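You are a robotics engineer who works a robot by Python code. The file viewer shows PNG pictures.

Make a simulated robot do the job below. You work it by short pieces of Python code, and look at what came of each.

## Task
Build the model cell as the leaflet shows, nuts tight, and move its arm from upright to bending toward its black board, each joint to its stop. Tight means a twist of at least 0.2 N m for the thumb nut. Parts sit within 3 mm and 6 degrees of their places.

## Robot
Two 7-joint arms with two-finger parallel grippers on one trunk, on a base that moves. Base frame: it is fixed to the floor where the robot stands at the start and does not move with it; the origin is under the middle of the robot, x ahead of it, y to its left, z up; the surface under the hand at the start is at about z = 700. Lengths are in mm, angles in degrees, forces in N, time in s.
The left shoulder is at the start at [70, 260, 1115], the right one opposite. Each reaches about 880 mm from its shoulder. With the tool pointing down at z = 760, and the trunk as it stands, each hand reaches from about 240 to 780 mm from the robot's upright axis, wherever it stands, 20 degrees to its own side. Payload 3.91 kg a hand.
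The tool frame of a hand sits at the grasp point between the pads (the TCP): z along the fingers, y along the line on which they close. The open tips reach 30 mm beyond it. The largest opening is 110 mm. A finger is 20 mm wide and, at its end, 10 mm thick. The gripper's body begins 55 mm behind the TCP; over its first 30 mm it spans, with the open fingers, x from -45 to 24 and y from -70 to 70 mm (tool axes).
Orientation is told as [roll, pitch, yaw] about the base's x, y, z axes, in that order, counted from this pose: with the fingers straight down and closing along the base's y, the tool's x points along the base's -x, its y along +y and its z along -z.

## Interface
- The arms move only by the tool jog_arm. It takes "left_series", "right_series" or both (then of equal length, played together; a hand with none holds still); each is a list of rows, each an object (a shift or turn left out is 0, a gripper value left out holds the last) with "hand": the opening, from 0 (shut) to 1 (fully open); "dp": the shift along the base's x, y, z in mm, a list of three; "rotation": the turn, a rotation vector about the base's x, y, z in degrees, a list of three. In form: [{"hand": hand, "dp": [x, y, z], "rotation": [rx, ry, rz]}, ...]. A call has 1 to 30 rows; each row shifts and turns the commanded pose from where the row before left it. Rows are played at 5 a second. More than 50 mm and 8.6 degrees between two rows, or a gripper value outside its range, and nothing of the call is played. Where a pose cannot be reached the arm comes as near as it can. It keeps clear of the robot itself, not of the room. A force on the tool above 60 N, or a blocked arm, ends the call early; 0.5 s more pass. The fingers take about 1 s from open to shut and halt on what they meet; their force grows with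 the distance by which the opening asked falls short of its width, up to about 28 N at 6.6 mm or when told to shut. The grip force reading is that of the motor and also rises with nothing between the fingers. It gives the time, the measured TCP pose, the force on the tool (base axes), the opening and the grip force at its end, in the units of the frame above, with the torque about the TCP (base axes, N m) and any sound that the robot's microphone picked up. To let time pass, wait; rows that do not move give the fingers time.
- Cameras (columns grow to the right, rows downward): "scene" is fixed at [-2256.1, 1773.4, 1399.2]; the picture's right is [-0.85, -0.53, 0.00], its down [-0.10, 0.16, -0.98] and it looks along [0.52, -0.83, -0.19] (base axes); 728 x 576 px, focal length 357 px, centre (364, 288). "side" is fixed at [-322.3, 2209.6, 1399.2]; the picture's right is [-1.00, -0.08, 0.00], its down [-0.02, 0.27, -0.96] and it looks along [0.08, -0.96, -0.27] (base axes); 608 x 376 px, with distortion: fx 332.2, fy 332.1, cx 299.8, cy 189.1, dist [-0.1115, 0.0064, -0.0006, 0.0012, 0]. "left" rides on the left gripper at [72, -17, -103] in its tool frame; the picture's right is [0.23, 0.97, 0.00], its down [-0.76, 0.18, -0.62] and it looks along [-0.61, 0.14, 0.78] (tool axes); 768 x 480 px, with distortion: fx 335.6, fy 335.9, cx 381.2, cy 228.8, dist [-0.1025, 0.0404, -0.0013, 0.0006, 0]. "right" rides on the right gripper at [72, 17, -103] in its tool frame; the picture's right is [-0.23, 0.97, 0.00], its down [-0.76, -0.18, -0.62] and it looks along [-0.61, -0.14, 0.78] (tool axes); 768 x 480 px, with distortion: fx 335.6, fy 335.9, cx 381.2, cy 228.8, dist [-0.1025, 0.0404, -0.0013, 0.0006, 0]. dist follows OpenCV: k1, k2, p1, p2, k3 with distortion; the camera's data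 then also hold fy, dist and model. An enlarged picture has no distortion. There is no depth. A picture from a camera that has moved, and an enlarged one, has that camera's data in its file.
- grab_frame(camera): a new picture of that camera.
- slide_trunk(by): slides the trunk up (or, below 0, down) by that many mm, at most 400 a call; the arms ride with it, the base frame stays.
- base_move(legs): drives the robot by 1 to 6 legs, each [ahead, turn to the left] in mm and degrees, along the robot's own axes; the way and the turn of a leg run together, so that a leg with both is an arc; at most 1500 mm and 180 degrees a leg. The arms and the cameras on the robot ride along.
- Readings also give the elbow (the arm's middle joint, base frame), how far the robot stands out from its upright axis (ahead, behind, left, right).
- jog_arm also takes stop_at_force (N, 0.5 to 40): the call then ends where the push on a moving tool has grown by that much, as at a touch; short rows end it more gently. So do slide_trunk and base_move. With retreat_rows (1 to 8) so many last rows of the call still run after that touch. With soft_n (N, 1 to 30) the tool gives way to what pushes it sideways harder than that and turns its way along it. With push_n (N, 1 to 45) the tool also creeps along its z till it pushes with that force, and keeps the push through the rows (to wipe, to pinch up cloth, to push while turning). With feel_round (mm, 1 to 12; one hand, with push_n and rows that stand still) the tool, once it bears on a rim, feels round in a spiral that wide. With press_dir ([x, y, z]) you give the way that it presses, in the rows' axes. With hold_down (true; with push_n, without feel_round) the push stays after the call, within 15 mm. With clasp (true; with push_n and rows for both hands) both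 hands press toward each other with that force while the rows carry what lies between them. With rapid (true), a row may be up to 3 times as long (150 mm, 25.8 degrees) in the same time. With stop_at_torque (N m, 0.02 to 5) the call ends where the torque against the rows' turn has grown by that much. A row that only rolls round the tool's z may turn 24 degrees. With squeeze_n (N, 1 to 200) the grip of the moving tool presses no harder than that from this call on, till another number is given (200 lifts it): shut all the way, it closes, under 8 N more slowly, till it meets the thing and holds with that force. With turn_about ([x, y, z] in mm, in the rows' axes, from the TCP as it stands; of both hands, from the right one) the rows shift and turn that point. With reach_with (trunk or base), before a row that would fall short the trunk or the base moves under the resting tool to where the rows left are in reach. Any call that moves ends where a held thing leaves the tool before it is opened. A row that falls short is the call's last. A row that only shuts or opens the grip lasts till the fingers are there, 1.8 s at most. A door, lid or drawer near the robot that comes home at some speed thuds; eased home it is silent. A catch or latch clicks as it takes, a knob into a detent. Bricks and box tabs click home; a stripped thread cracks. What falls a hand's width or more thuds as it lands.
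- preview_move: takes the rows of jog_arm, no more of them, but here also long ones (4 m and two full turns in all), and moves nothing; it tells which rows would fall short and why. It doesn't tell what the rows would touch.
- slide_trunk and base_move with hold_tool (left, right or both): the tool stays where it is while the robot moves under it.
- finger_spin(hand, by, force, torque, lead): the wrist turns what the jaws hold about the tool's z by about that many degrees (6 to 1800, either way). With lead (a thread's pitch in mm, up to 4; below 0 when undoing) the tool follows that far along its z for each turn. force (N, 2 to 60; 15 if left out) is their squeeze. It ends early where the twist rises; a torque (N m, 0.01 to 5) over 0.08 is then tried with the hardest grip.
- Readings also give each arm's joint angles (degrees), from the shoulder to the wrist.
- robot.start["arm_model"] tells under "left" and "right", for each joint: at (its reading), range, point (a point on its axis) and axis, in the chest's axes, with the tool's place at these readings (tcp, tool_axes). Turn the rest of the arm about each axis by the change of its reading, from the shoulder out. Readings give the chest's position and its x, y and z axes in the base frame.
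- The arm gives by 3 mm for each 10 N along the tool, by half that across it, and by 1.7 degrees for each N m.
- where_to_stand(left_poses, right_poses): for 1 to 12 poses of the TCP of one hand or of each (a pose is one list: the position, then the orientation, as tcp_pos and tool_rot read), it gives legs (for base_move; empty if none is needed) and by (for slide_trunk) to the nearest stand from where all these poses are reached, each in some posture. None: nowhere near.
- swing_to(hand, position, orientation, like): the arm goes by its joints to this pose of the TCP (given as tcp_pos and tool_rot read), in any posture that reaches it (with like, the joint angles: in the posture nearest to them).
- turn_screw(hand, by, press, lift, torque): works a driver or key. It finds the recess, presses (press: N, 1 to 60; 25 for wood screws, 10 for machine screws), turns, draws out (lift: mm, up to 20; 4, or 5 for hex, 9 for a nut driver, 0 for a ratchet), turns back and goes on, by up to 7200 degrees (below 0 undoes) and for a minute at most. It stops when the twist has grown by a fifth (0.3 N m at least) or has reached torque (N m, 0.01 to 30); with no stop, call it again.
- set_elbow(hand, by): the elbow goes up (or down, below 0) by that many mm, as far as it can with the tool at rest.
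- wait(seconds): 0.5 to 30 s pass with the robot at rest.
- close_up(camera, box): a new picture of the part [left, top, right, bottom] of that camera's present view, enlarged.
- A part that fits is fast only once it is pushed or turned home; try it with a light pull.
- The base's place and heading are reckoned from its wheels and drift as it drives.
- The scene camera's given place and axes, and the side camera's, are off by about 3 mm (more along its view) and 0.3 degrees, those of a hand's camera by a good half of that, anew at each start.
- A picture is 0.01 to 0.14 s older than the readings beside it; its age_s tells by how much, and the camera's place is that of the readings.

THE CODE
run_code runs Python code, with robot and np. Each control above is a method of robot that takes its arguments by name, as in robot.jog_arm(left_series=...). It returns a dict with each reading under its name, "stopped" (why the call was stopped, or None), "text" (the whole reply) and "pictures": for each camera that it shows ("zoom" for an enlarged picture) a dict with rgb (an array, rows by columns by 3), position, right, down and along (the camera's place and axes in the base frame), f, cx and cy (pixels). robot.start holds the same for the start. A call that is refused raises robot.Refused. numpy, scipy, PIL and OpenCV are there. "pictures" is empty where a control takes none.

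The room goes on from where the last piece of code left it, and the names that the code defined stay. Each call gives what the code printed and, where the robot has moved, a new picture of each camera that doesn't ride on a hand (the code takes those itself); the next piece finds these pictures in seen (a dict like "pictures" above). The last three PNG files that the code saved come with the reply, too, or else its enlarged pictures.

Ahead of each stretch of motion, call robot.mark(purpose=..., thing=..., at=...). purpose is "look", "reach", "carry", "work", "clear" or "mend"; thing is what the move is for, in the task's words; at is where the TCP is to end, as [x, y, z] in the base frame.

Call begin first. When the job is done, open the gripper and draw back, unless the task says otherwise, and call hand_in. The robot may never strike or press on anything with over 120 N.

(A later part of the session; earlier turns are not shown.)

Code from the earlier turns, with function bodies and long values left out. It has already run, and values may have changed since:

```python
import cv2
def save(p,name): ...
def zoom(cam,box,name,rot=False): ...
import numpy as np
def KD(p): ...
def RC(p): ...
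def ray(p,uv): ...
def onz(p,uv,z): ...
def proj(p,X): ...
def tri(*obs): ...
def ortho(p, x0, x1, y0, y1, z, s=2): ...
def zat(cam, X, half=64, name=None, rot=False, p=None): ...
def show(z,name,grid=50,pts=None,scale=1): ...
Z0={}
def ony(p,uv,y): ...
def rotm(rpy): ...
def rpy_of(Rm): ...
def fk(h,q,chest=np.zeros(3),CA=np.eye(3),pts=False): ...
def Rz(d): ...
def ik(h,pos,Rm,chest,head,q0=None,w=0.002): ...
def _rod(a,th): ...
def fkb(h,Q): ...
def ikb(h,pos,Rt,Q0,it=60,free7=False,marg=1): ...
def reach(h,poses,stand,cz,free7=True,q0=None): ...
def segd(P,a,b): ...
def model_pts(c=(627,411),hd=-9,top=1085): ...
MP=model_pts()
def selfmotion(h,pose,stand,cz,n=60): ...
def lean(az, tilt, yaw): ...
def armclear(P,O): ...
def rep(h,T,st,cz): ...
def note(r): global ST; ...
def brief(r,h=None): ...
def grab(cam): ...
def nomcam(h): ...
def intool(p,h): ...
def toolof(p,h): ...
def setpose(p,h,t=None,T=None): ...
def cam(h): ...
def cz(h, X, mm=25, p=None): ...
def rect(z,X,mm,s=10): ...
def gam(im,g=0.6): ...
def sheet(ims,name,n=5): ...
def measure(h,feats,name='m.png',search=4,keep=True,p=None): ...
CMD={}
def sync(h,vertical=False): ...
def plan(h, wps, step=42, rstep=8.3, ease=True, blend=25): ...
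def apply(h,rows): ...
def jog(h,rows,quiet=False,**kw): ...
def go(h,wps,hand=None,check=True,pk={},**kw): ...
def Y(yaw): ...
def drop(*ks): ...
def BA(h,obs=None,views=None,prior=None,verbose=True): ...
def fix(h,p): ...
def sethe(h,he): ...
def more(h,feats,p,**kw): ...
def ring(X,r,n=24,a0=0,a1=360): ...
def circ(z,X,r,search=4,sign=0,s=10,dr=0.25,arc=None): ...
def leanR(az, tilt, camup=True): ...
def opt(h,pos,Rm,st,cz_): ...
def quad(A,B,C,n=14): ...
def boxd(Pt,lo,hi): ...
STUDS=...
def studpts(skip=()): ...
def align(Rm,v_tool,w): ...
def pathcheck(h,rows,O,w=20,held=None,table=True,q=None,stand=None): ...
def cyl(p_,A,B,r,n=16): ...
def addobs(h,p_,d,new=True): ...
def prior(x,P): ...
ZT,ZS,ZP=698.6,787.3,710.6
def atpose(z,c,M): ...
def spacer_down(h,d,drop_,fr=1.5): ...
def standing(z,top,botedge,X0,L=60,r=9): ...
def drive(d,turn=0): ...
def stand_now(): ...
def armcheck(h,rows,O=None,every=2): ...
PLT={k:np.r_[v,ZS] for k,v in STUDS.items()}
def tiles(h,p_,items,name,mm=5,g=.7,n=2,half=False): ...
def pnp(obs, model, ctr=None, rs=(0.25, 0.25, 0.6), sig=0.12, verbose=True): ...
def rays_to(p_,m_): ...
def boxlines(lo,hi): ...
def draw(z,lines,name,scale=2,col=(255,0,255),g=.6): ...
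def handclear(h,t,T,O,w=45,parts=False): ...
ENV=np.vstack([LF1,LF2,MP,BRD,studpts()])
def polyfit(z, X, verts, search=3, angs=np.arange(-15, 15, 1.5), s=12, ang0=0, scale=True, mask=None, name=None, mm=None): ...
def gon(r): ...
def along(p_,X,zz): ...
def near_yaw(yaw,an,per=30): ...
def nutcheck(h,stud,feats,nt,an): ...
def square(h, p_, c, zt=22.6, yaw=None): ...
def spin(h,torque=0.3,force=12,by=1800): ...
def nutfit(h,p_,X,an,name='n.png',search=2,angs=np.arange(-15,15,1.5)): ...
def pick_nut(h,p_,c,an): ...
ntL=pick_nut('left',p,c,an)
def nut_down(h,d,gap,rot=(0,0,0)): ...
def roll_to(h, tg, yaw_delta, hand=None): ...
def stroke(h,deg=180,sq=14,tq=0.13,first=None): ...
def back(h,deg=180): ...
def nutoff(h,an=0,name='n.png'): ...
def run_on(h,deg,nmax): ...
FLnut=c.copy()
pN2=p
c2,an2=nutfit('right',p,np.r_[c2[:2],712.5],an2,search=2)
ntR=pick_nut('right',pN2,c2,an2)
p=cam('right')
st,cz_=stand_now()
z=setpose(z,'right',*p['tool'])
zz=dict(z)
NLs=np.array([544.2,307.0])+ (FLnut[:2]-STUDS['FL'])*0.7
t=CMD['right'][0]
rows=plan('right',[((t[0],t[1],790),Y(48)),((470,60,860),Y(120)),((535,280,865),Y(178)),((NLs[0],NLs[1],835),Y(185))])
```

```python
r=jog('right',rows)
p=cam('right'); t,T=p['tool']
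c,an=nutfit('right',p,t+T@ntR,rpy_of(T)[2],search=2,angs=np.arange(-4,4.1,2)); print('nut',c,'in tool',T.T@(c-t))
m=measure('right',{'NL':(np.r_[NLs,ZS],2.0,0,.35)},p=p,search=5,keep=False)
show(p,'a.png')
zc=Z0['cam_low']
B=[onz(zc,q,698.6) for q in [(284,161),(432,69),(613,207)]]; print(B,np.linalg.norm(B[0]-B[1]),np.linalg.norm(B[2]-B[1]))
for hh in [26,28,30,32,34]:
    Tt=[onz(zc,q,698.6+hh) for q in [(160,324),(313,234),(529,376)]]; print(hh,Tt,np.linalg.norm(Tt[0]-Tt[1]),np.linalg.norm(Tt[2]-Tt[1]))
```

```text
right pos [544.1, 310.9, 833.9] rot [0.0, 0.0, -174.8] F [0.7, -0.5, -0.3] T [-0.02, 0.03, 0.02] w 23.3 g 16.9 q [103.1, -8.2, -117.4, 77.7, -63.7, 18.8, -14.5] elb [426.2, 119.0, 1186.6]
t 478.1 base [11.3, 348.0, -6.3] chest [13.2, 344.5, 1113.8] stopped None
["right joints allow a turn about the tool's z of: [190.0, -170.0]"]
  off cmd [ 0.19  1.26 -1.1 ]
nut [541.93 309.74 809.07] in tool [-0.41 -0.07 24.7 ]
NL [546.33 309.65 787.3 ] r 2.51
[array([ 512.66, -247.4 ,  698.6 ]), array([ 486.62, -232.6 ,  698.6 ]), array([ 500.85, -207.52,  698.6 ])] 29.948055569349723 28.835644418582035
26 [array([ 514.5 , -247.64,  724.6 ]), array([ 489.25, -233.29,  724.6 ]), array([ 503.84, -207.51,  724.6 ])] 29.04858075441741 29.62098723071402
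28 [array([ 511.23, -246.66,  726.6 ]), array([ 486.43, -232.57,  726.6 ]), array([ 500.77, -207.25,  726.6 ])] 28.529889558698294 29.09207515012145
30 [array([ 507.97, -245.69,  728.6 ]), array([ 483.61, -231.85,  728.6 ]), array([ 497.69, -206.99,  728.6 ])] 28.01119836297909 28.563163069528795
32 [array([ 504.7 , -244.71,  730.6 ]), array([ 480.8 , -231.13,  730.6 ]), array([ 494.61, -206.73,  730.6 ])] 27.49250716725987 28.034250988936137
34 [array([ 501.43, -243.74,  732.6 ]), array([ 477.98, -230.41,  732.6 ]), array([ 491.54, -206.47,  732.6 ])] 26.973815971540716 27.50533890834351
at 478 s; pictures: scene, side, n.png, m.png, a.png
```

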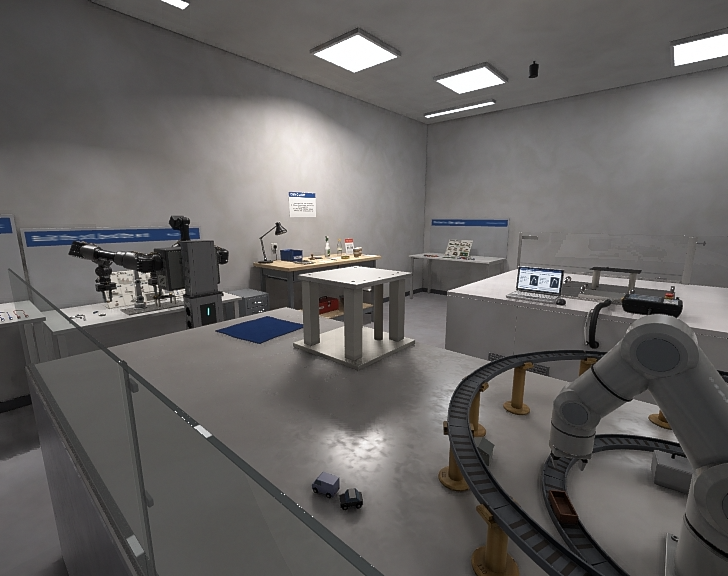

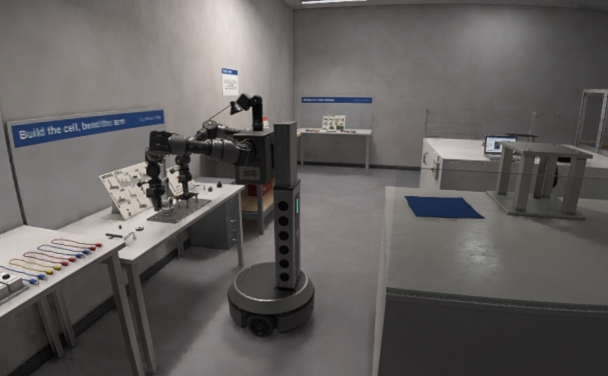

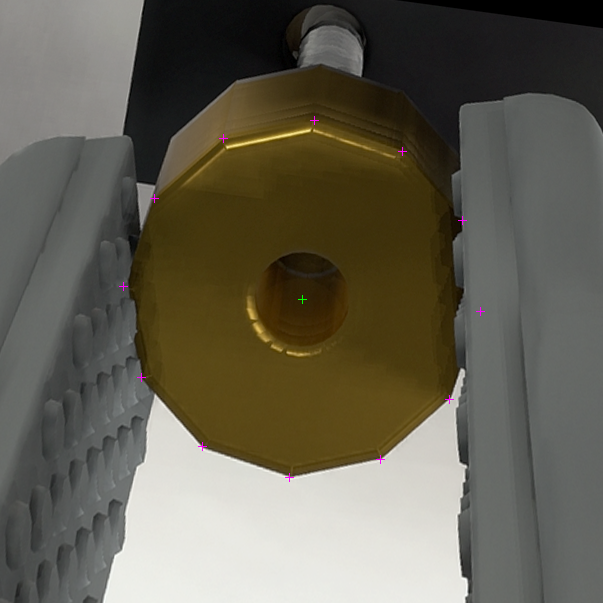

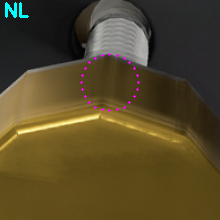

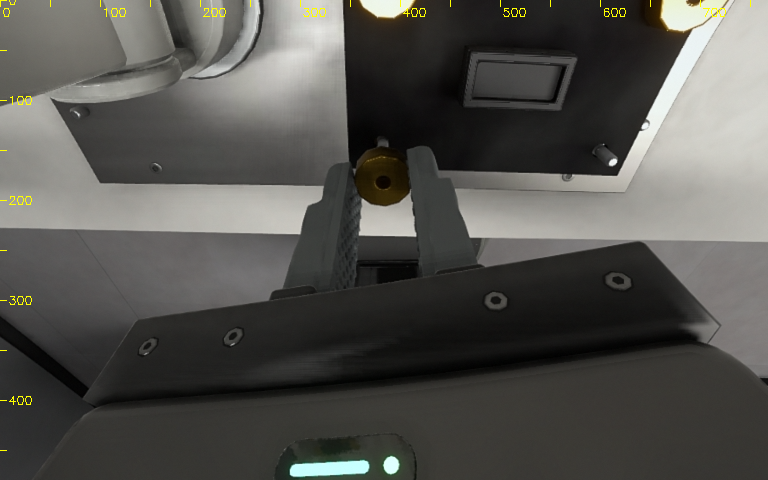

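```python
print(PLT)
off=np.array([-1,2.,0])
m=measure('right',{'NR':(PLT['NR']+off,2.0,0,.35),'pNR':(PLT['pNR']+off,3.0,0,.35),'sNR':(PLT['sNR']+off,4.5,0,.35)},p=p,search=4,keep=False)
z=cz('right',np.r_[NLs,776],9,p); zz=dict(z); zz['rgb']=gam(z['rgb'],.6); show(zz,'c.png',pts=np.array([np.r_[543.5,309.6,h_] for h_ in (774.3,778,781,784,787.3)])); zNL=z
```

```text
{'FL': array([613.27, 295.66, 787.3 ]), 'NL': array([544.16, 306.97, 787.3 ]), 'FR': array([594.55, 181.38, 787.3 ]), 'NR': array([525.42, 192.67, 787.3 ]), 'sFR': array([639.16, 144.74, 712.18]), 'sNR': array([471.74, 172.02, 712.3 ]), 'pFR': array([588.88, 117.38, 720.24]), 'pNR': array([510.42, 129.99, 719.8 ]), 'nut3': array([728.18, 184.73, 712.61])}
NR [526.01 195.63 787.3 ] r 1.97
pNR [510.77 132.77 719.8 ] r 2.20
sNR [471.63 174.45 712.3 ] r 2.08
at 478 s; pictures: m.png, c.png
```

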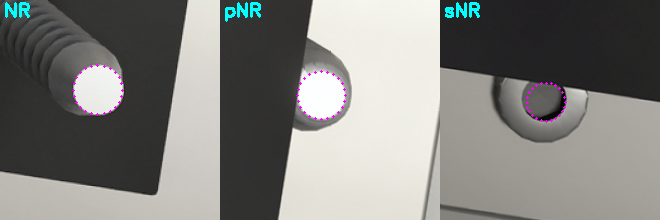

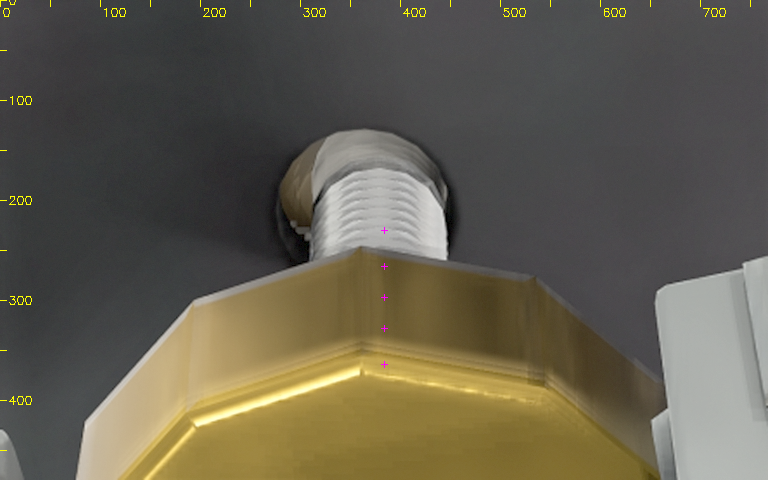

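```python
tf,x=pnp(rays_to(p,m),PLT)
S=tf(PLT['NL']); print('NL tip',S,'nut',c,'delta',S[:2]-c[:2],'gap',c[2]-13.3-S[2])
print(proj(zNL,np.array([np.r_[S[:2],h_] for h_ in (S[2]-13,S[2]-10,S[2]-6,S[2])])))
print(proj(zNL,np.array([np.r_[S[0]+3,S[1],S[2]-13],np.r_[S[0]+3.75,S[1],S[2]-13]])))
print(t,rpy_of(T),ST['right_tcp_pos'],CMD['right'][0])
```

```text
shift [0.31 2.75 0.05] turn [-0.02  0.36  0.24] res {'NR': np.float64(0.04), 'pNR': np.float64(0.02), 'sNR': np.float64(0.06)}
NL tip [544.15 309.91 787.04] nut [541.93 309.74 809.07] delta [2.22 0.17] gap 8.734074752484844
[[375.33 214.61]
 [375.2  243.88]
 [375.03 284.2 ]
 [374.76 347.63]]
[[366.06 150.48]
 [363.71 134.23]]
[542.36 309.7  833.77] [  -0.01   -0.05 -174.82] [544.1, 310.9, 833.9] [543.91 309.64 835.  ]
at 478 s; pictures: none, as the robot has not moved
```

```python
robot.mark(purpose='carry',thing='thumb nut onto the near-left stud',at=[544.5,310,817.5])
ok=nut_down('right',(2.2,0.1),8.7); print(ok)
p,c,an=nutoff('right',rpy_of(rotm(ST['right_tool_rot']))[2]); print(c,an,p['tool'][0])
```

```text
right pos [546.1, 309.5, 817.9] rot [0.0, 0.0, -174.9] F [1.0, -0.1, -1.0] T [-0.01, 0.02, 0.02] w 23.3 g 16.5 q [101.2, -8.7, -118.4, 76.2, -62.9, 17.8, -15.1] elb [426.6, 120.3, 1172.7]
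t 480.5 base [11.3, 348.0, -6.3] chest [13.3, 344.9, 1113.7] stopped stopped in row 9 (right hand): the force on the tool changed by as much as was asked; the commanded pose now lies on the row's line, as far along as the tool got
["right joints allow a turn about the tool's z of: [190.0, -170.0]", "stopped in row 9 (right hand): the force on the tool changed by as much as was asked; the commanded pose now lies on the row's line, as far along as the tool got"]
  off cmd [-0.01 -0.24  3.6 ]
went 16.0 full 16.299999999999997
True
   nut in tool [ 2.55  0.6  20.63] flats off 7.771424531892961 z 795.1
[546.94 309.33 795.11] -167.0936758394989 [544.38 309.68 815.75]
at 480 s; pictures: scene, side, n.png
```

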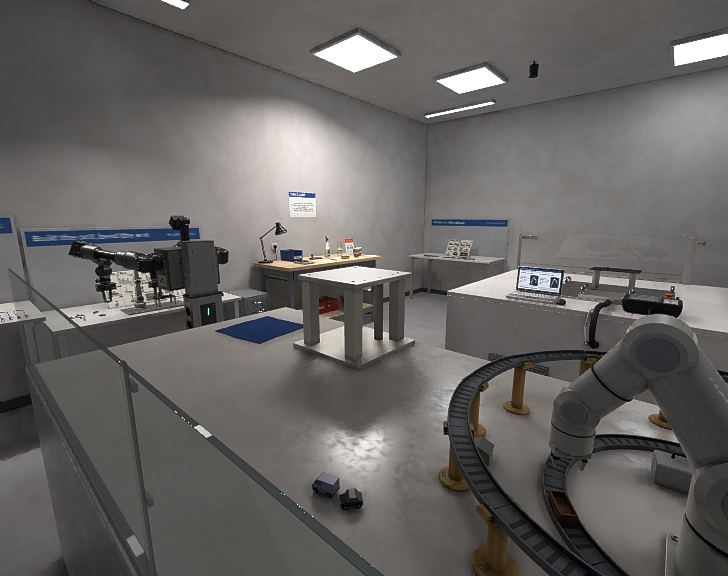

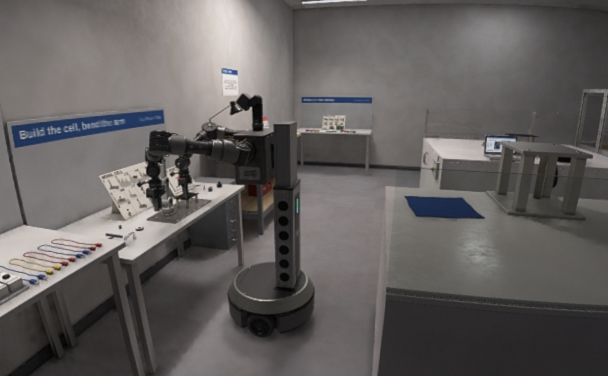

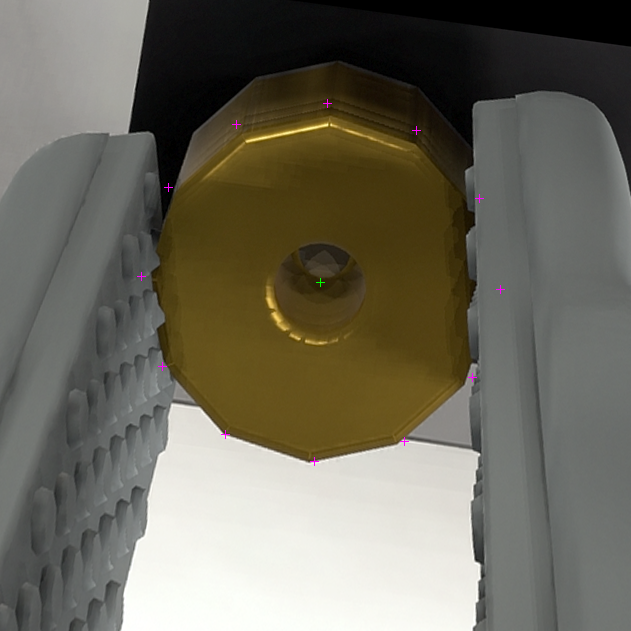

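```python
def nutsee(h,nz,an=None,name='n.png'):
    p=cam(h); t,T=p['tool']; yw=rpy_of(T)[2]
    c,an=nutfit(h,p,t+T@np.array([0,0,nz]),yw,search=2.5,name=name); e=T.T@(c-t); off=(an-yw+15)%30-15
    print('   in tool',e,'flats off %.1f'%off,'nut z %.1f'%c[2]); return p,c,an,e,off
def back2(h,deg,shift):
    jog(h,[{'hand':35/110}],quiet=True); n=int(np.ceil(deg/23.5))
    rows=[{'rotation':[0,0,deg/n]} for i in range(n)]
    if shift is not None: rows[0]['dp']=[float(v) for v in shift]
    return jog(h,rows,quiet=True,rapid=True)
robot.mark(purpose='work',thing='near-left thumb nut: run it on',at=[545,309.5,817])
p,c,an,e,off=nutsee('right',24.3)
r,a_=stroke('right',180,sq=20); TOT=a_
p,c,an,e,off=nutsee('right',24.3)
```

```text
in tool [-0.18 -0.06 24.58] flats off 7.5 nut z 791.2
rolled 180 F0 [-0.6, -0.4, 0.2] F [-2.0, 3.0, 0.6] T [-0.04, 0.0, 0.02] pos [543.1, 310.0, 816.5] [0.0, 0.0, 5.2] q7 159.6 None
   in tool [-0.17 -0.01 24.51] flats off 7.0 nut z 792.1
at 483 s; pictures: scene, side, n.png
```

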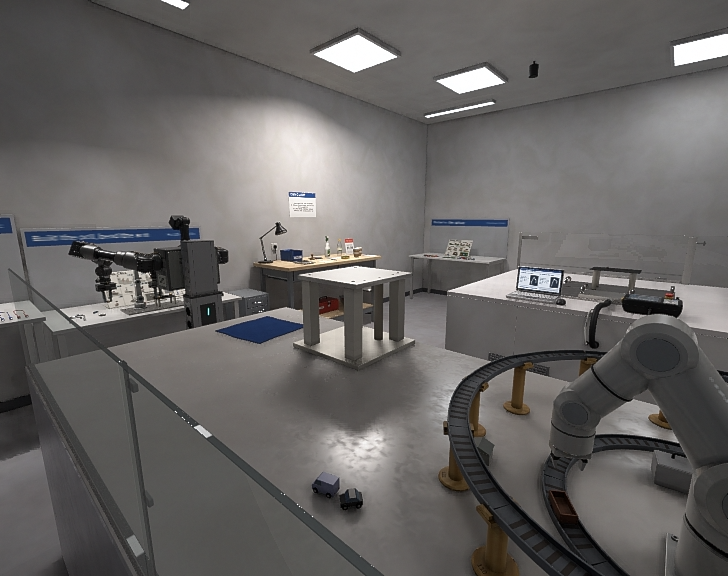

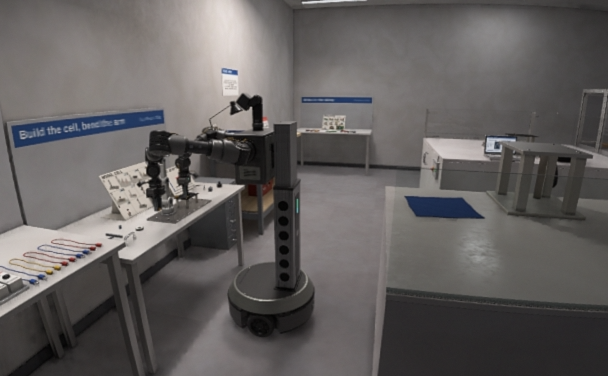

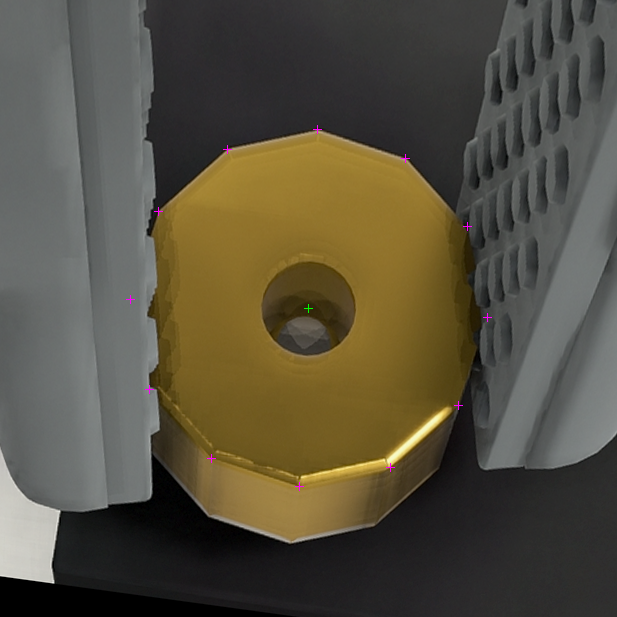

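```python
print([round(handclear('right',np.array([544.5,310,812]),Y(yw),MP,35)) for yw in (160,175,185,192,200)])
def run2(h,deg,nmax,nz=22.0,tq=0.13):
    global TOT
    for i in range(nmax):
        r,a_=stroke(h,deg,tq=tq); TOT+=a_
        p,c,an,e,off=nutsee(h,nz); nz=e[2]
        if r['stopped']: break
        if abs(off)>9 or np.hypot(*e[:2])>1.5: print('check'); break
        if i<nmax-1: back2(h,deg,None)
    print('total',TOT); return r,nz
back2('right',187,(0.3,0,-2.4))
p,c,an,e,off=nutsee('right',22.2)
if np.hypot(*e[:2])<1.5 and abs(off)<5:
    r,nz=run2('right',180,4,e[2])
```

```text
[40, 39, 45, 50, 46]
   in tool [-1.08 -1.26 21.45] flats off -1.1 nut z 792.7
at 486 s; pictures: scene, side, n.png
```

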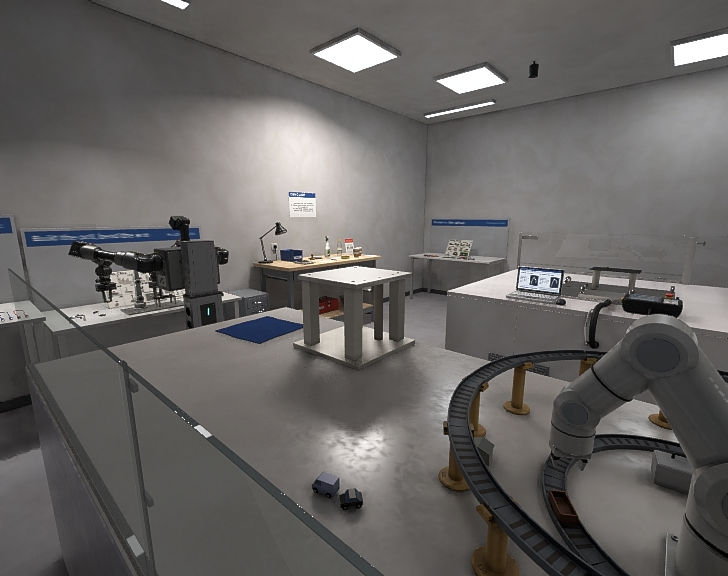

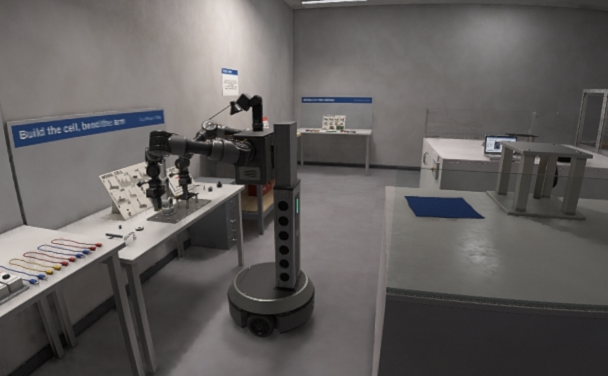

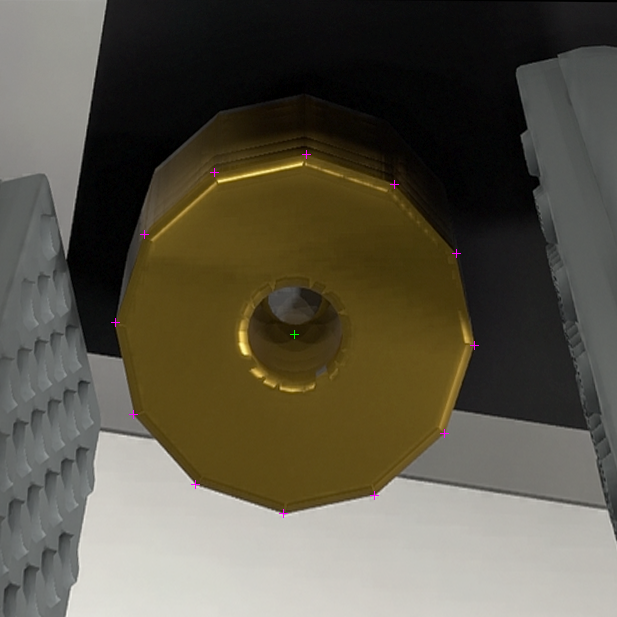

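```python
t,T=p['tool']; d=T@np.array([e[0],e[1],0]); print(d)
r,a_=stroke('right',180,first=(d[0]*.85,d[1]*.85,0)); TOT+=a_
p,c,an,e,off=nutsee('right',21.5)
if not r['stopped'] and abs(off)<9:
    back2('right',180,None)
    r,nz=run2('right',180,7,e[2])
```

```text
[-1.33  1.    0.  ]
rolled 180 F0 [-0.9, 0.0, 0.3] F [-4.0, -1.2, 2.4] T [0.03, 0.04, 0.03] pos [545.2, 309.7, 813.6] [0.0, 0.1, 12.1] q7 152.5 None
   in tool [-0.25 -0.04 22.05] flats off 7.6 nut z 791.2
rolled 180 F0 [-0.8, -0.9, -1.2] F [-1.5, -1.1, -0.3] T [0.01, 0.0, 0.04] pos [545.9, 310.6, 812.9] [0.0, -0.2, 11.9] q7 152.6 None
   in tool [ 0.7  -0.02 20.92] flats off 8.2 nut z 791.7
rolled 180 F0 [-0.5, -0.8, 0.3] F [-0.4, 0.1, 4.3] T [0.0, 0.07, 0.03] pos [545.0, 309.9, 811.5] [-0.1, -0.2, 12.0] q7 151.8 None
   in tool [-0.05 -0.04 20.91] flats off 7.1 nut z 790.1
rolled 180 F0 [0.1, -0.8, 0.4] F [2.5, -0.4, -0.2] T [-0.01, -0.01, 0.0] pos [545.4, 310.3, 811.1] [0.0, -0.2, 12.1] q7 152.4 None
   in tool [ 0.54 -0.01 20.42] flats off 6.9 nut z 789.8
rolled 180 F0 [-1.1, -1.2, 0.4] F [2.2, -0.2, -0.2] T [0.0, 0.05, 0.03] pos [545.2, 309.2, 809.6] [0.0, -0.2, 12.1] q7 152.7 None
   in tool [ 0.79 -0.   20.16] flats off 8.0 nut z 788.7
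rolled 180 F0 [2.5, -0.2, -0.6] F [-0.5, -1.5, 0.3] T [0.04, -0.01, 0.04] pos [546.7, 310.5, 810.0] [0.2, -0.3, 11.9] q7 152.1 None
   in tool [ 0.37 -0.02 20.6 ] flats off 7.2 nut z 788.1
rolled 180 F0 [-2.1, 2.1, 0.8] F [-0.6, -1.1, 4.1] T [0.05, 0.01, 0.08] pos [545.3, 310.9, 809.4] [0.0, -0.1, 11.8] q7 151.3 None
   in tool [ 0.2  -0.04 20.22] flats off 7.6 nut z 788.8
right pos [544.4, 309.8, 807.7] rot [0.1, 0.0, 170.7] F [1.4, -1.4, 0.8] T [-0.1, -0.06, -0.07] w 23.4 g 10.2 q [98.7, -9.1, -119.0, 75.1, -62.6, 15.7, -1.2] elb [429.6, 123.4, 1166.9]
t 533.2 base [11.3, 348.0, -6.3] chest [13.4, 346.0, 1127.5] stopped stopped in row 3 (right hand): the torque grew by the amount asked; the commanded pose is now the measured one
["right joints allow a turn about the tool's z of: [180.0, -190.0]", 'stopped in row 3 (right hand): the torque grew by the amount asked; the commanded pose is now the measured one']
  off cmd [-0.87 -0.55 -3.3 ]
rolled 21 F0 [1.3, -3.3, -0.8] F [1.4, -1.4, 0.8] T [-0.1, -0.06, -0.07] pos [544.4, 309.8, 807.7] [0.1, 0.0, 170.7] q7 -1.2 stopped in row 3 (right hand): the torque grew by the amount asked; the commanded pose is now the measured one
   in tool [ 0.46 -0.03 19.34] flats off 6.1 nut z 787.7
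total 1462.6999999999998
at 533 s; pictures: scene, side, n.png
```

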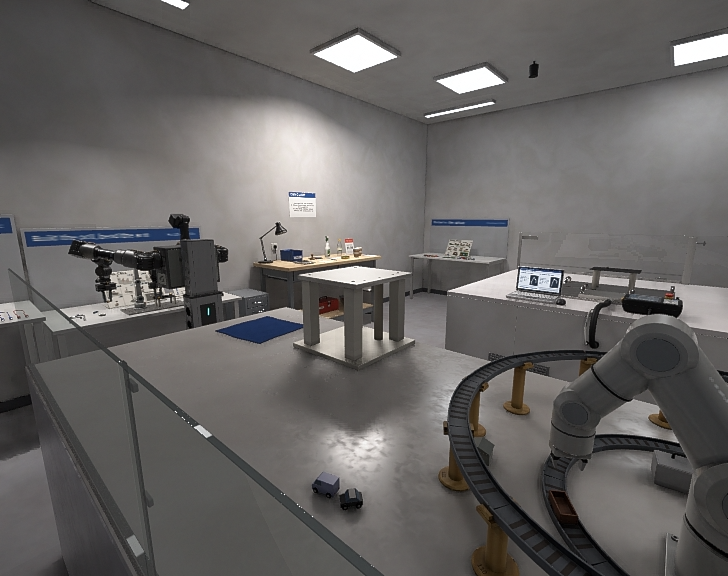

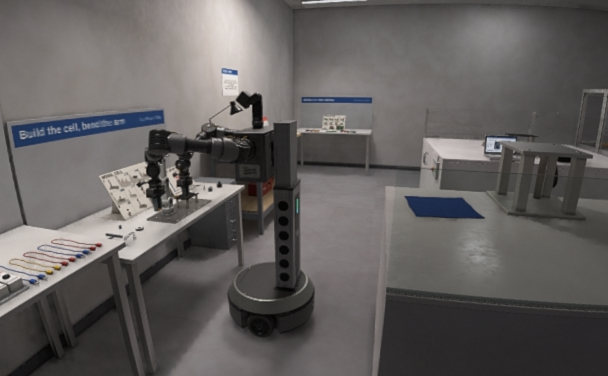

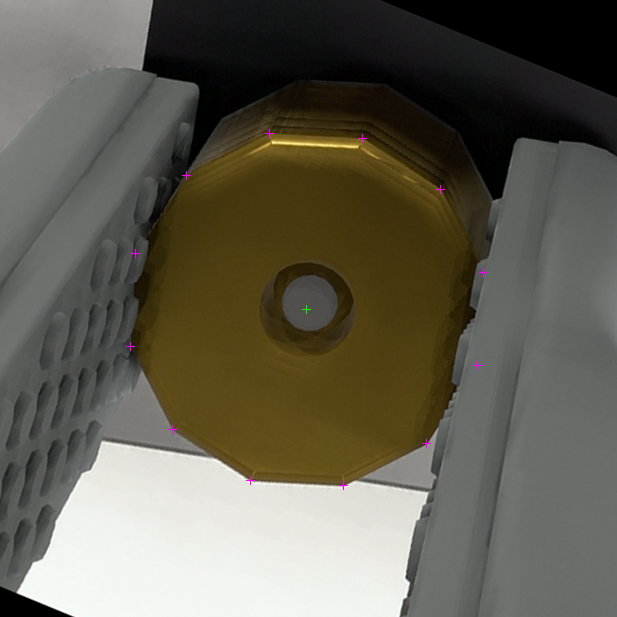

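```python
robot.mark(purpose='work',thing='near-left thumb nut: tighten',at=[544.4,309.8,807.7])
def tighten(h,nz,nmax=6):
    r=jog(h,[{'hand':0}],squeeze_n=200,quiet=True); print('T0',r[h+'_ft_torque'])
    r=jog(h,[{'rotation':[0,0,-2]}]*30,stop_at_torque=0.25,quiet=True)
    if not r['stopped']: print('no stop',r[h+'_ft_torque'],r[h+'_tool_rot']); return r
    for i in range(nmax):
        r=jog(h,[{'rotation':[0,0,-1.5]}]*2+[{}]*3,quiet=True)
        p,c,an,e,off=nutsee(h,nz); print(r[h+'_ft_torque'],r[h+'_tool_rot'],r[h+'_force'],'nut angle %.1f'%an)
        if r[h+'_ft_torque'][2]>0.28: break
    return r
r=tighten('right',19.5,4)
```

```text
T0 [0.02, 0.04, -0.06]
right pos [543.9, 309.8, 807.6] rot [0.1, 0.3, 166.7] F [0.2, 0.4, 2.9] T [0.13, 0.01, -0.12] w 23.0 g 26.8 q [98.2, -9.0, -118.2, 75.0, -63.4, 15.1, 2.2] elb [427.7, 122.3, 1164.4]
t 534.7 base [11.2, 348.0, -6.3] chest [13.2, 345.7, 1127.5] stopped stopped in row 3 (right hand): the torque grew by the amount asked; the commanded pose is now the measured one
["right joints allow a turn about the tool's z of: [180.0, -190.0]", 'stopped in row 3 (right hand): the torque grew by the amount asked; the commanded pose is now the measured one']
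  off cmd [-0.5  0.  -0.1]
   in tool [ 0.86  0.01 19.27] flats off 8.1 nut z 788.1
[0.03, 0.13, 0.09] [0.2, 0.1, 164.1] [-0.8, -0.8, -0.1] nut angle 172.3
   in tool [ 0.78 -0.02 19.36] flats off 7.8 nut z 787.8
[-0.02, 0.09, 0.18] [0.2, -0.1, 161.2] [-0.9, -0.1, -0.8] nut angle 169.1
   in tool [ 0.76 -0.04 19.28] flats off 8.4 nut z 787.8
[0.01, -0.09, 0.23] [0.2, -0.1, 158.5] [-1.1, -0.4, -1.0] nut angle 166.8
   in tool [ 0.72 -0.03 19.47] flats off 11.1 nut z 787.0
[0.01, -0.13, 0.24] [0.2, -0.1, 155.7] [0.9, 1.6, 0.5] nut angle 166.8
at 540 s; pictures: scene, side, n.png
```

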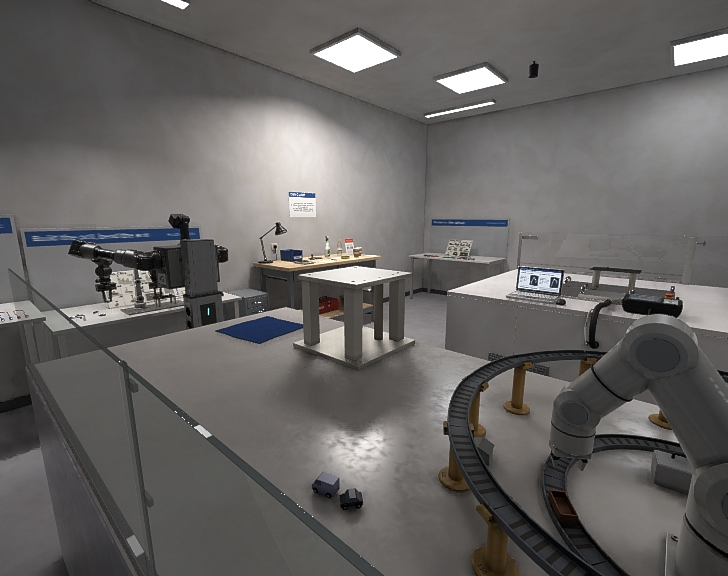

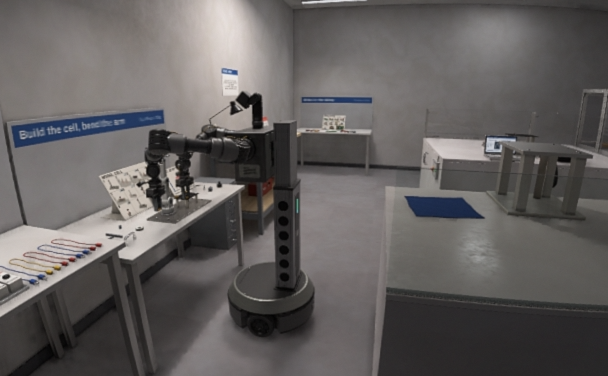

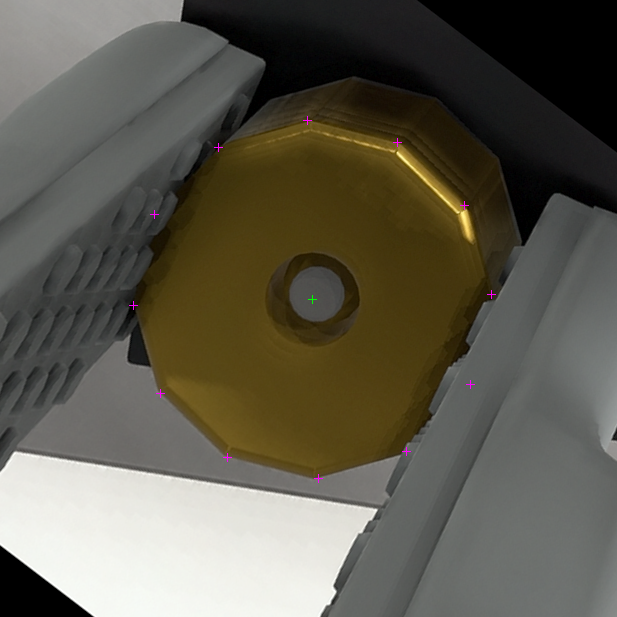

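```python
for i in range(3):
    r=jog('right',[{'rotation':[0,0,-3]}]*3+[{}]*2,quiet=True)
    p,c,an,e,off=nutsee('right',19.4); print(r['right_ft_torque'],r['right_tool_rot'],r['right_force'],r['right_grip_width'],'nut angle %.1f'%(an%30))
    if r['right_ft_torque'][2]>0.29: break
```

```text
in tool [ 0.76 -0.   19.6 ] flats off 13.9 nut z 786.9
[0.09, 0.04, 0.37] [0.3, 0.2, 146.5] [-2.1, 0.5, 0.5] 23.6 nut angle 10.4
at 541 s; pictures: scene, side, n.png
```

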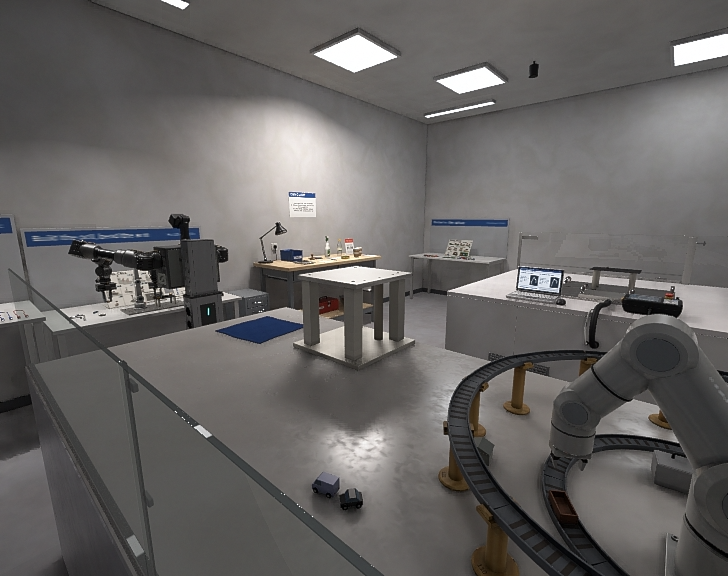

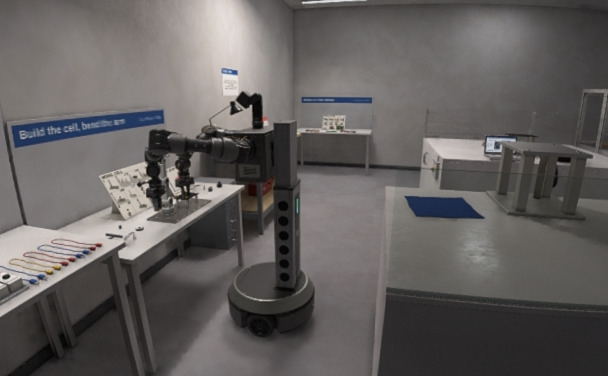

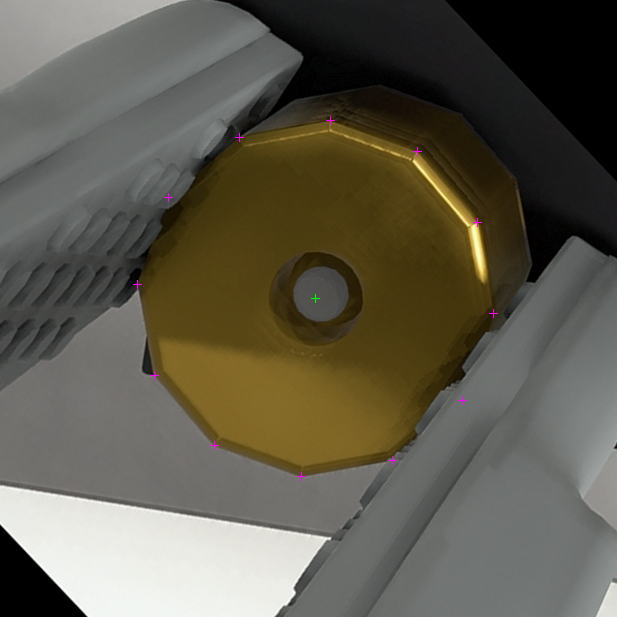

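```python
print(list(Z0.keys()))
def zs(keys,name,g=.75):
    ims=[]
    for k in keys:
        im=gam(np.asarray(Z0[k]['rgb']).astype(np.uint8),g).copy(); im=cv2.resize(im,(768,int(768*im.shape[0]/im.shape[1]))); 
        pad=np.zeros((max(480,im.shape[0]),768,3),np.uint8); pad[:im.shape[0]]=im; pad=pad[:480]; cv2.putText(pad,k,(6,470),0,.7,(0,255,255),2); ims.append(pad)
    sheet(ims,name,2)
zs(['c_cam','c_gb','R4_cg','or1a'],'a.png'); zs(['L_blue','R3_blue','L_handle','R3_top'],'b.png')
import glob; print(sorted(glob.glob('*.png')))
```

```text
['L_studs', 'R_studs', 'R_sp', 'sd_top', 'sc_top', 'sd_rob', 'sd_top2', 'sc_top2', 'sd_leaf', 'R3_parts', 'R3_top', 'R3_leaf', 'R3_blue', 'R3_board', 'R4_cg', 'righttip0', 'righttip1', 'lefttip0', 'lefttip1', 'c_cam', 'c_gb', 'L_board', 'L_blue', 'L_handle', 'or1a', 'cam_low']
['a.png', 'b.png', 'c.png', 'l0.png', 'm.png', 'm0.png', 'm1.png', 'm2.png', 'n.png', 'o.png', 'r0.png', 'z0.png', 'z1.png', 'z2.png']
at 541 s; pictures: a.png, b.png
```

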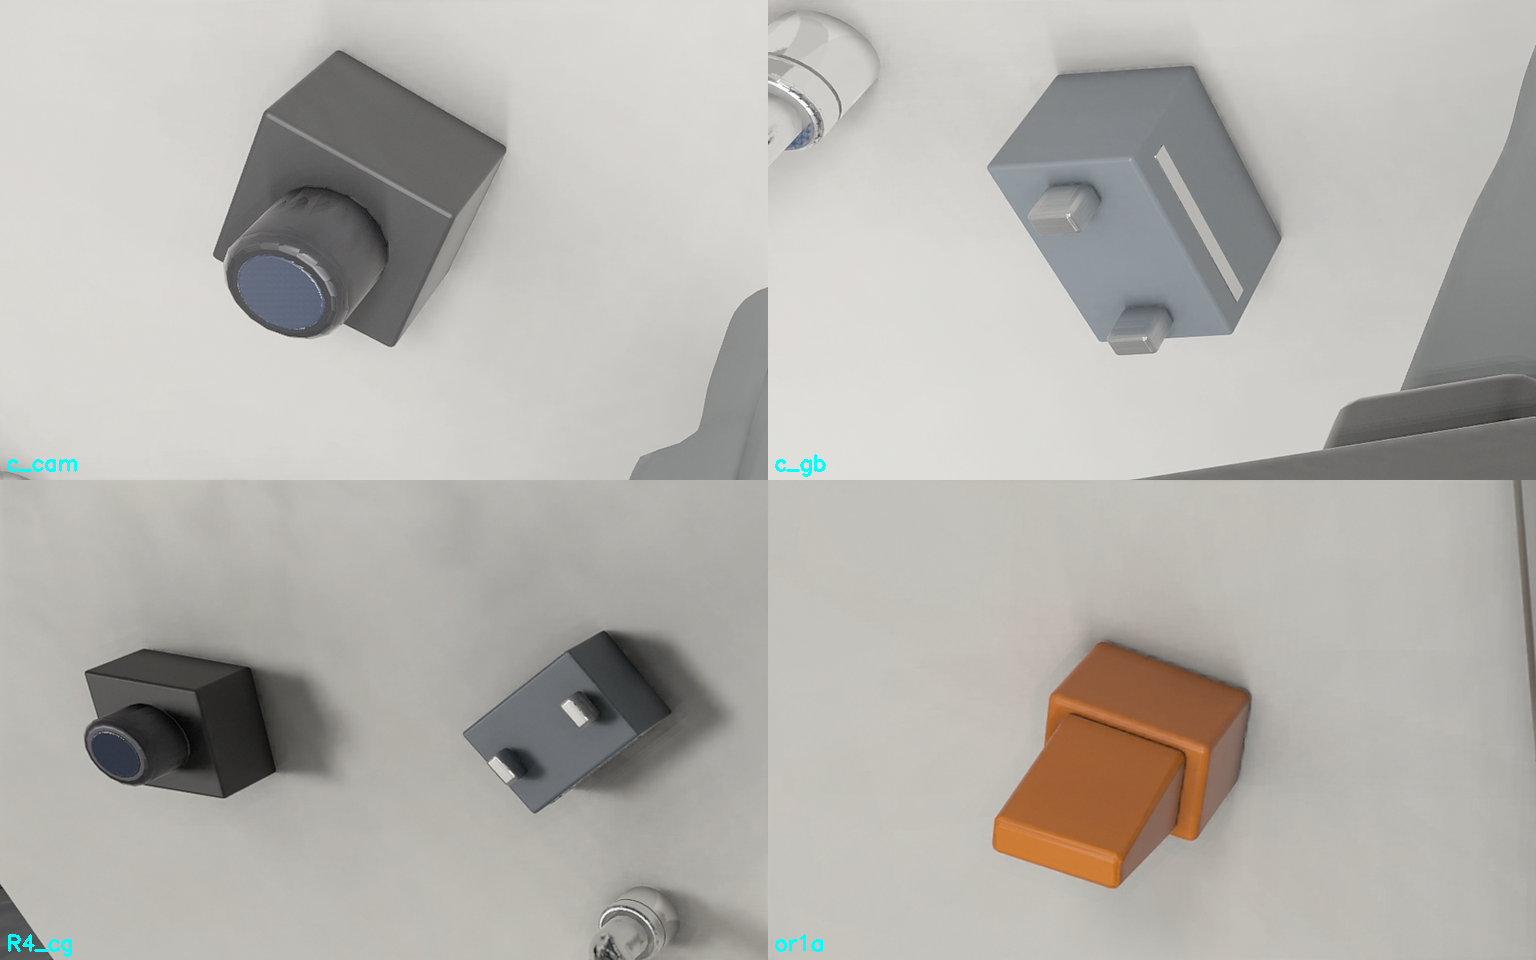

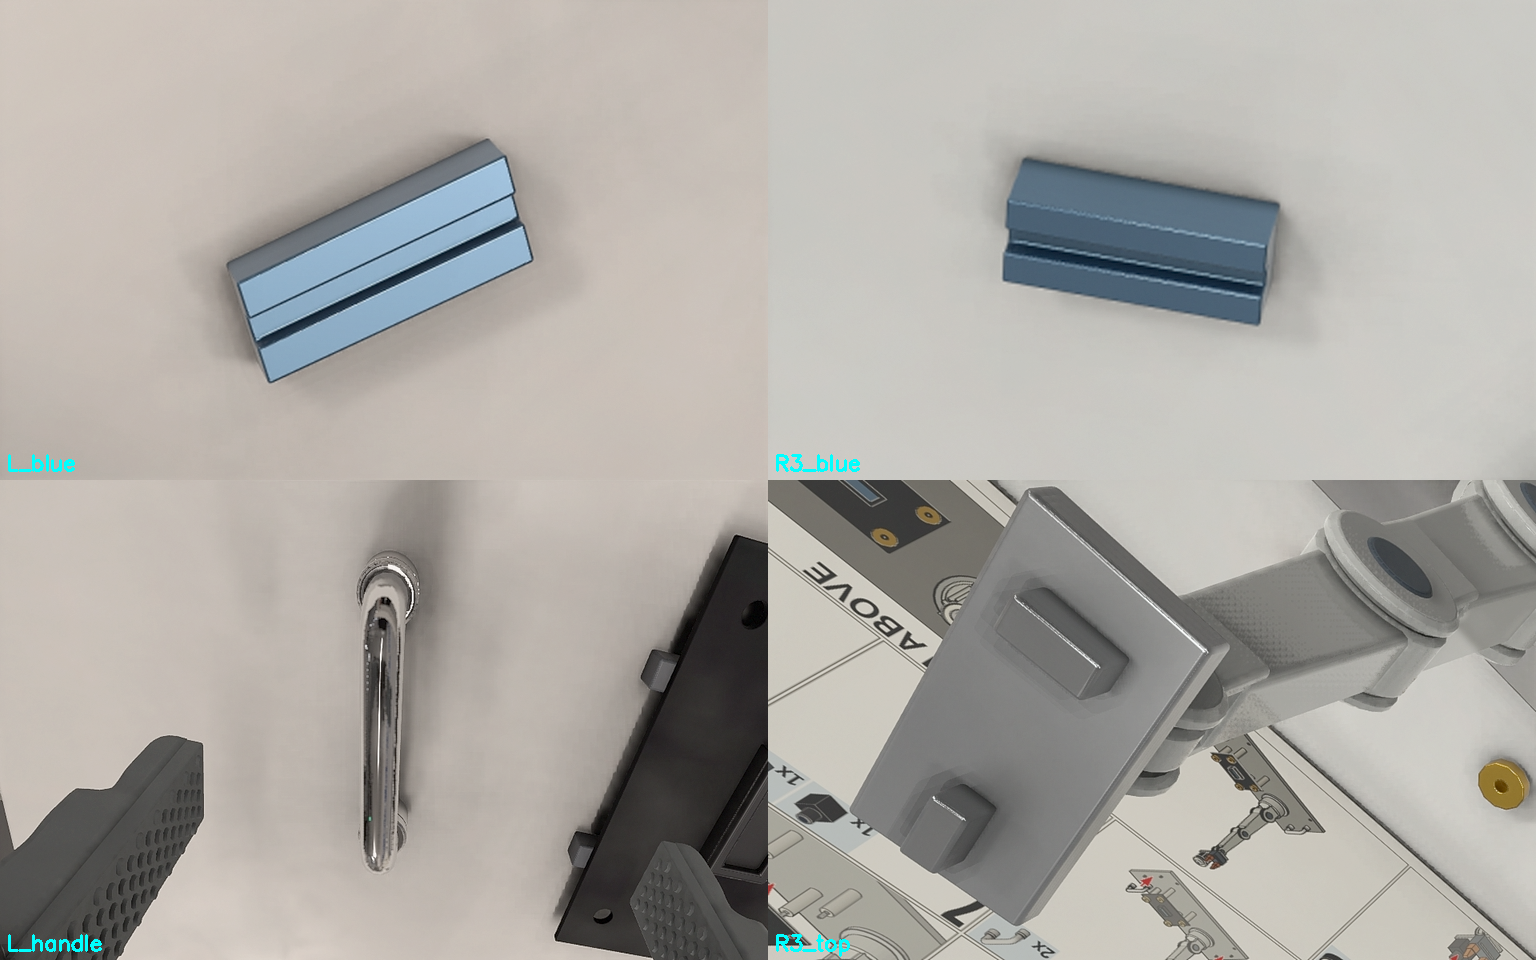

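```python
NLnut=c.copy()
sync('right',True)
rowsR=plan('right',[((544,308,852),Y(149)),((580,150,862),Y(178)),((630,-100,830),Y(205)),((637,-125,805),Y(208.5))])
pathcheck('right',rowsR,ENV,w=40); print(robot.preview_move(right_series=rowsR)['text'][:200])
print('at grasp',handclear('right',np.array([637,-125,758.]),Y(208.5),ENV,40))
print(CMD['left'],ST['left_tcp_pos'],ST['left_joint angles'])
for yend in (250,260):
    rowsL=plan('left',[((480,520,865),Y(190)),((470,380,865),Y(210)),((510,230,860),Y(yend-8)),((525.5,195.5,833),Y(yend))])
    print(len(rowsL)); pathcheck('left',rowsL,ENV,w=25); armcheck('left',rowsL)
```

```text
clearance along path [21, 35, 48, 45, 43, 47, 67, 95, 129, 115, 101, 84, 74]
every row is in reach
at grasp 53.69689588795242
[array([552.1, 650.6, 849.8]), array([[ 1. , -0.1,  0. ],
       [-0.1, -1. , -0. ],
       [ 0. ,  0. , -1. ]])] [552.2, 652.4, 848.2] [109.8, 45.9, -125.9, 105.5, -65.7, 7.6, -32.3]
13
clearance along path [145, 120, 103, 88, 72, 60, 52, 50, 45, 55, 53, 27, 19]
arm clearance ['151..151', '101..101', '71..71', '62..62', '70..74', '74..98', '78..105']
14
clearance along path [145, 120, 102, 87, 72, 59, 52, 52, 49, 54, 57, 53, 27, 19]
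arm clearance ['151..151', '100..101', '70..70', '62..62', '70..70', '69..90', '76..104', '79..103']
at 541 s; pictures: scene, side
```

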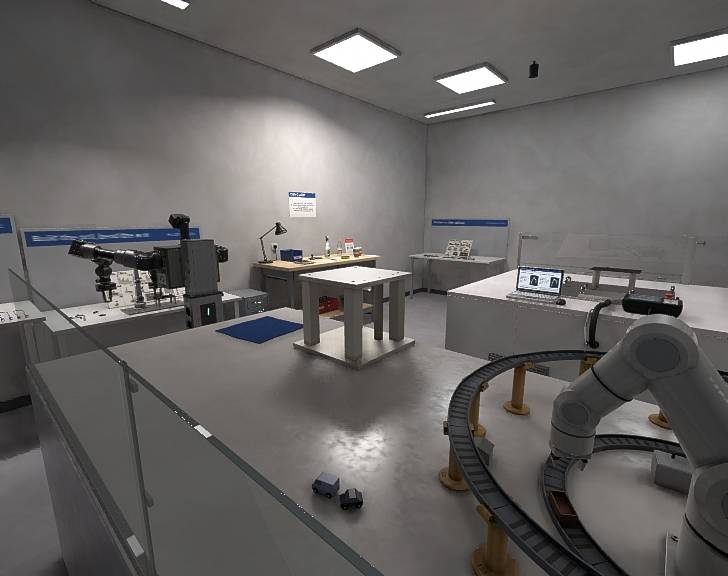

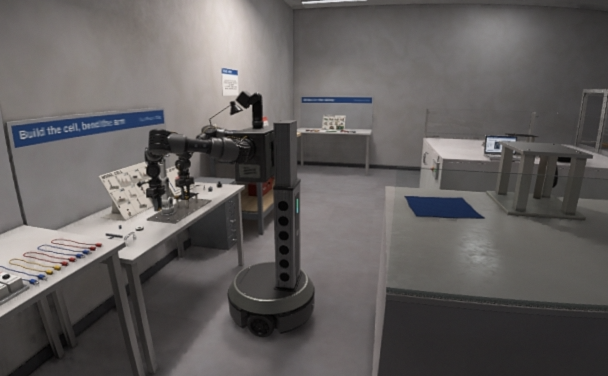

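```python
robot.mark(purpose='clear',thing='near-left thumb nut',at=[544,308,852])
jog('right',[{'hand':40/110}],quiet=True)
robot.mark(purpose='reach',thing='right handle',at=[637,-125,805])
r=jog('right',rowsR)
pRH=cam('right'); show(pRH,'a.png')
robot.mark(purpose='carry',thing='thumb nut to the near-right stud',at=[525.5,195.5,833])
rowsL=plan('left',[((478,520,865),Y(198)),((468,380,865),Y(224)),((508,230,862),Y(268)),((525.5,195.5,834),Y(280))])
pathcheck('left',rowsL,ENV,w=25); tx=robot.preview_move(left_series=rowsL)['text']; print(tx[:200])
assert 'every row is in reach' in tx
r=jog('left',rowsL)
p=cam('left'); show(p,'b.png'); t,T=p['tool']
c,an=nutfit('left',p,t+T@ntL,rpy_of(T)[2],search=2); print('nut',c,'in tool',T.T@(c-t),(an-rpy_of(T)[2]+15)%30-15)
```

```text
right pos [637.1, -124.6, 805.4] rot [-0.1, 0.2, -151.9] F [0.3, -0.1, 0.1] T [-0.03, 0.02, -0.02] w 40.3 g 0.0 q [94.4, 21.3, -131.0, 39.8, -65.4, 32.3, -100.4] elb [399.0, -75.3, 1125.8]
t 545.2 base [11.3, 348.0, -6.3] chest [13.1, 344.5, 1119.4] stopped None
["right joints allow a turn about the tool's z of: [290.0, -80.0]"]
  off cmd [0.1 0.4 0.4]
clearance along path [146, 121, 103, 90, 75, 69, 65, 67, 67, 56, 55, 58, 49, 27, 20]
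every row is in reach
left pos [526.5, 197.2, 833.0] rot [-0.1, -0.2, -80.1] F [0.7, 0.1, -0.2] T [0.06, -0.02, 0.01] w 24.5 g 15.9 q [98.0, -17.7, -112.5, 62.7, -70.7, 18.1, 98.4] elb [441.3, 414.2, 1159.7]
t 548.6 base [11.3, 348.0, -6.3] chest [13.3, 346.1, 1121.6] stopped None
["left joints allow a turn about the tool's z of: [290.0, -80.0]"]
  off cmd [ 1.   1.7 -1. ]
nut [527.45 195.61 811.28] in tool [-0.18  0.29 22.37] 0.13131842613064748
at 549 s; pictures: scene, side, a.png, b.png, n.png
```

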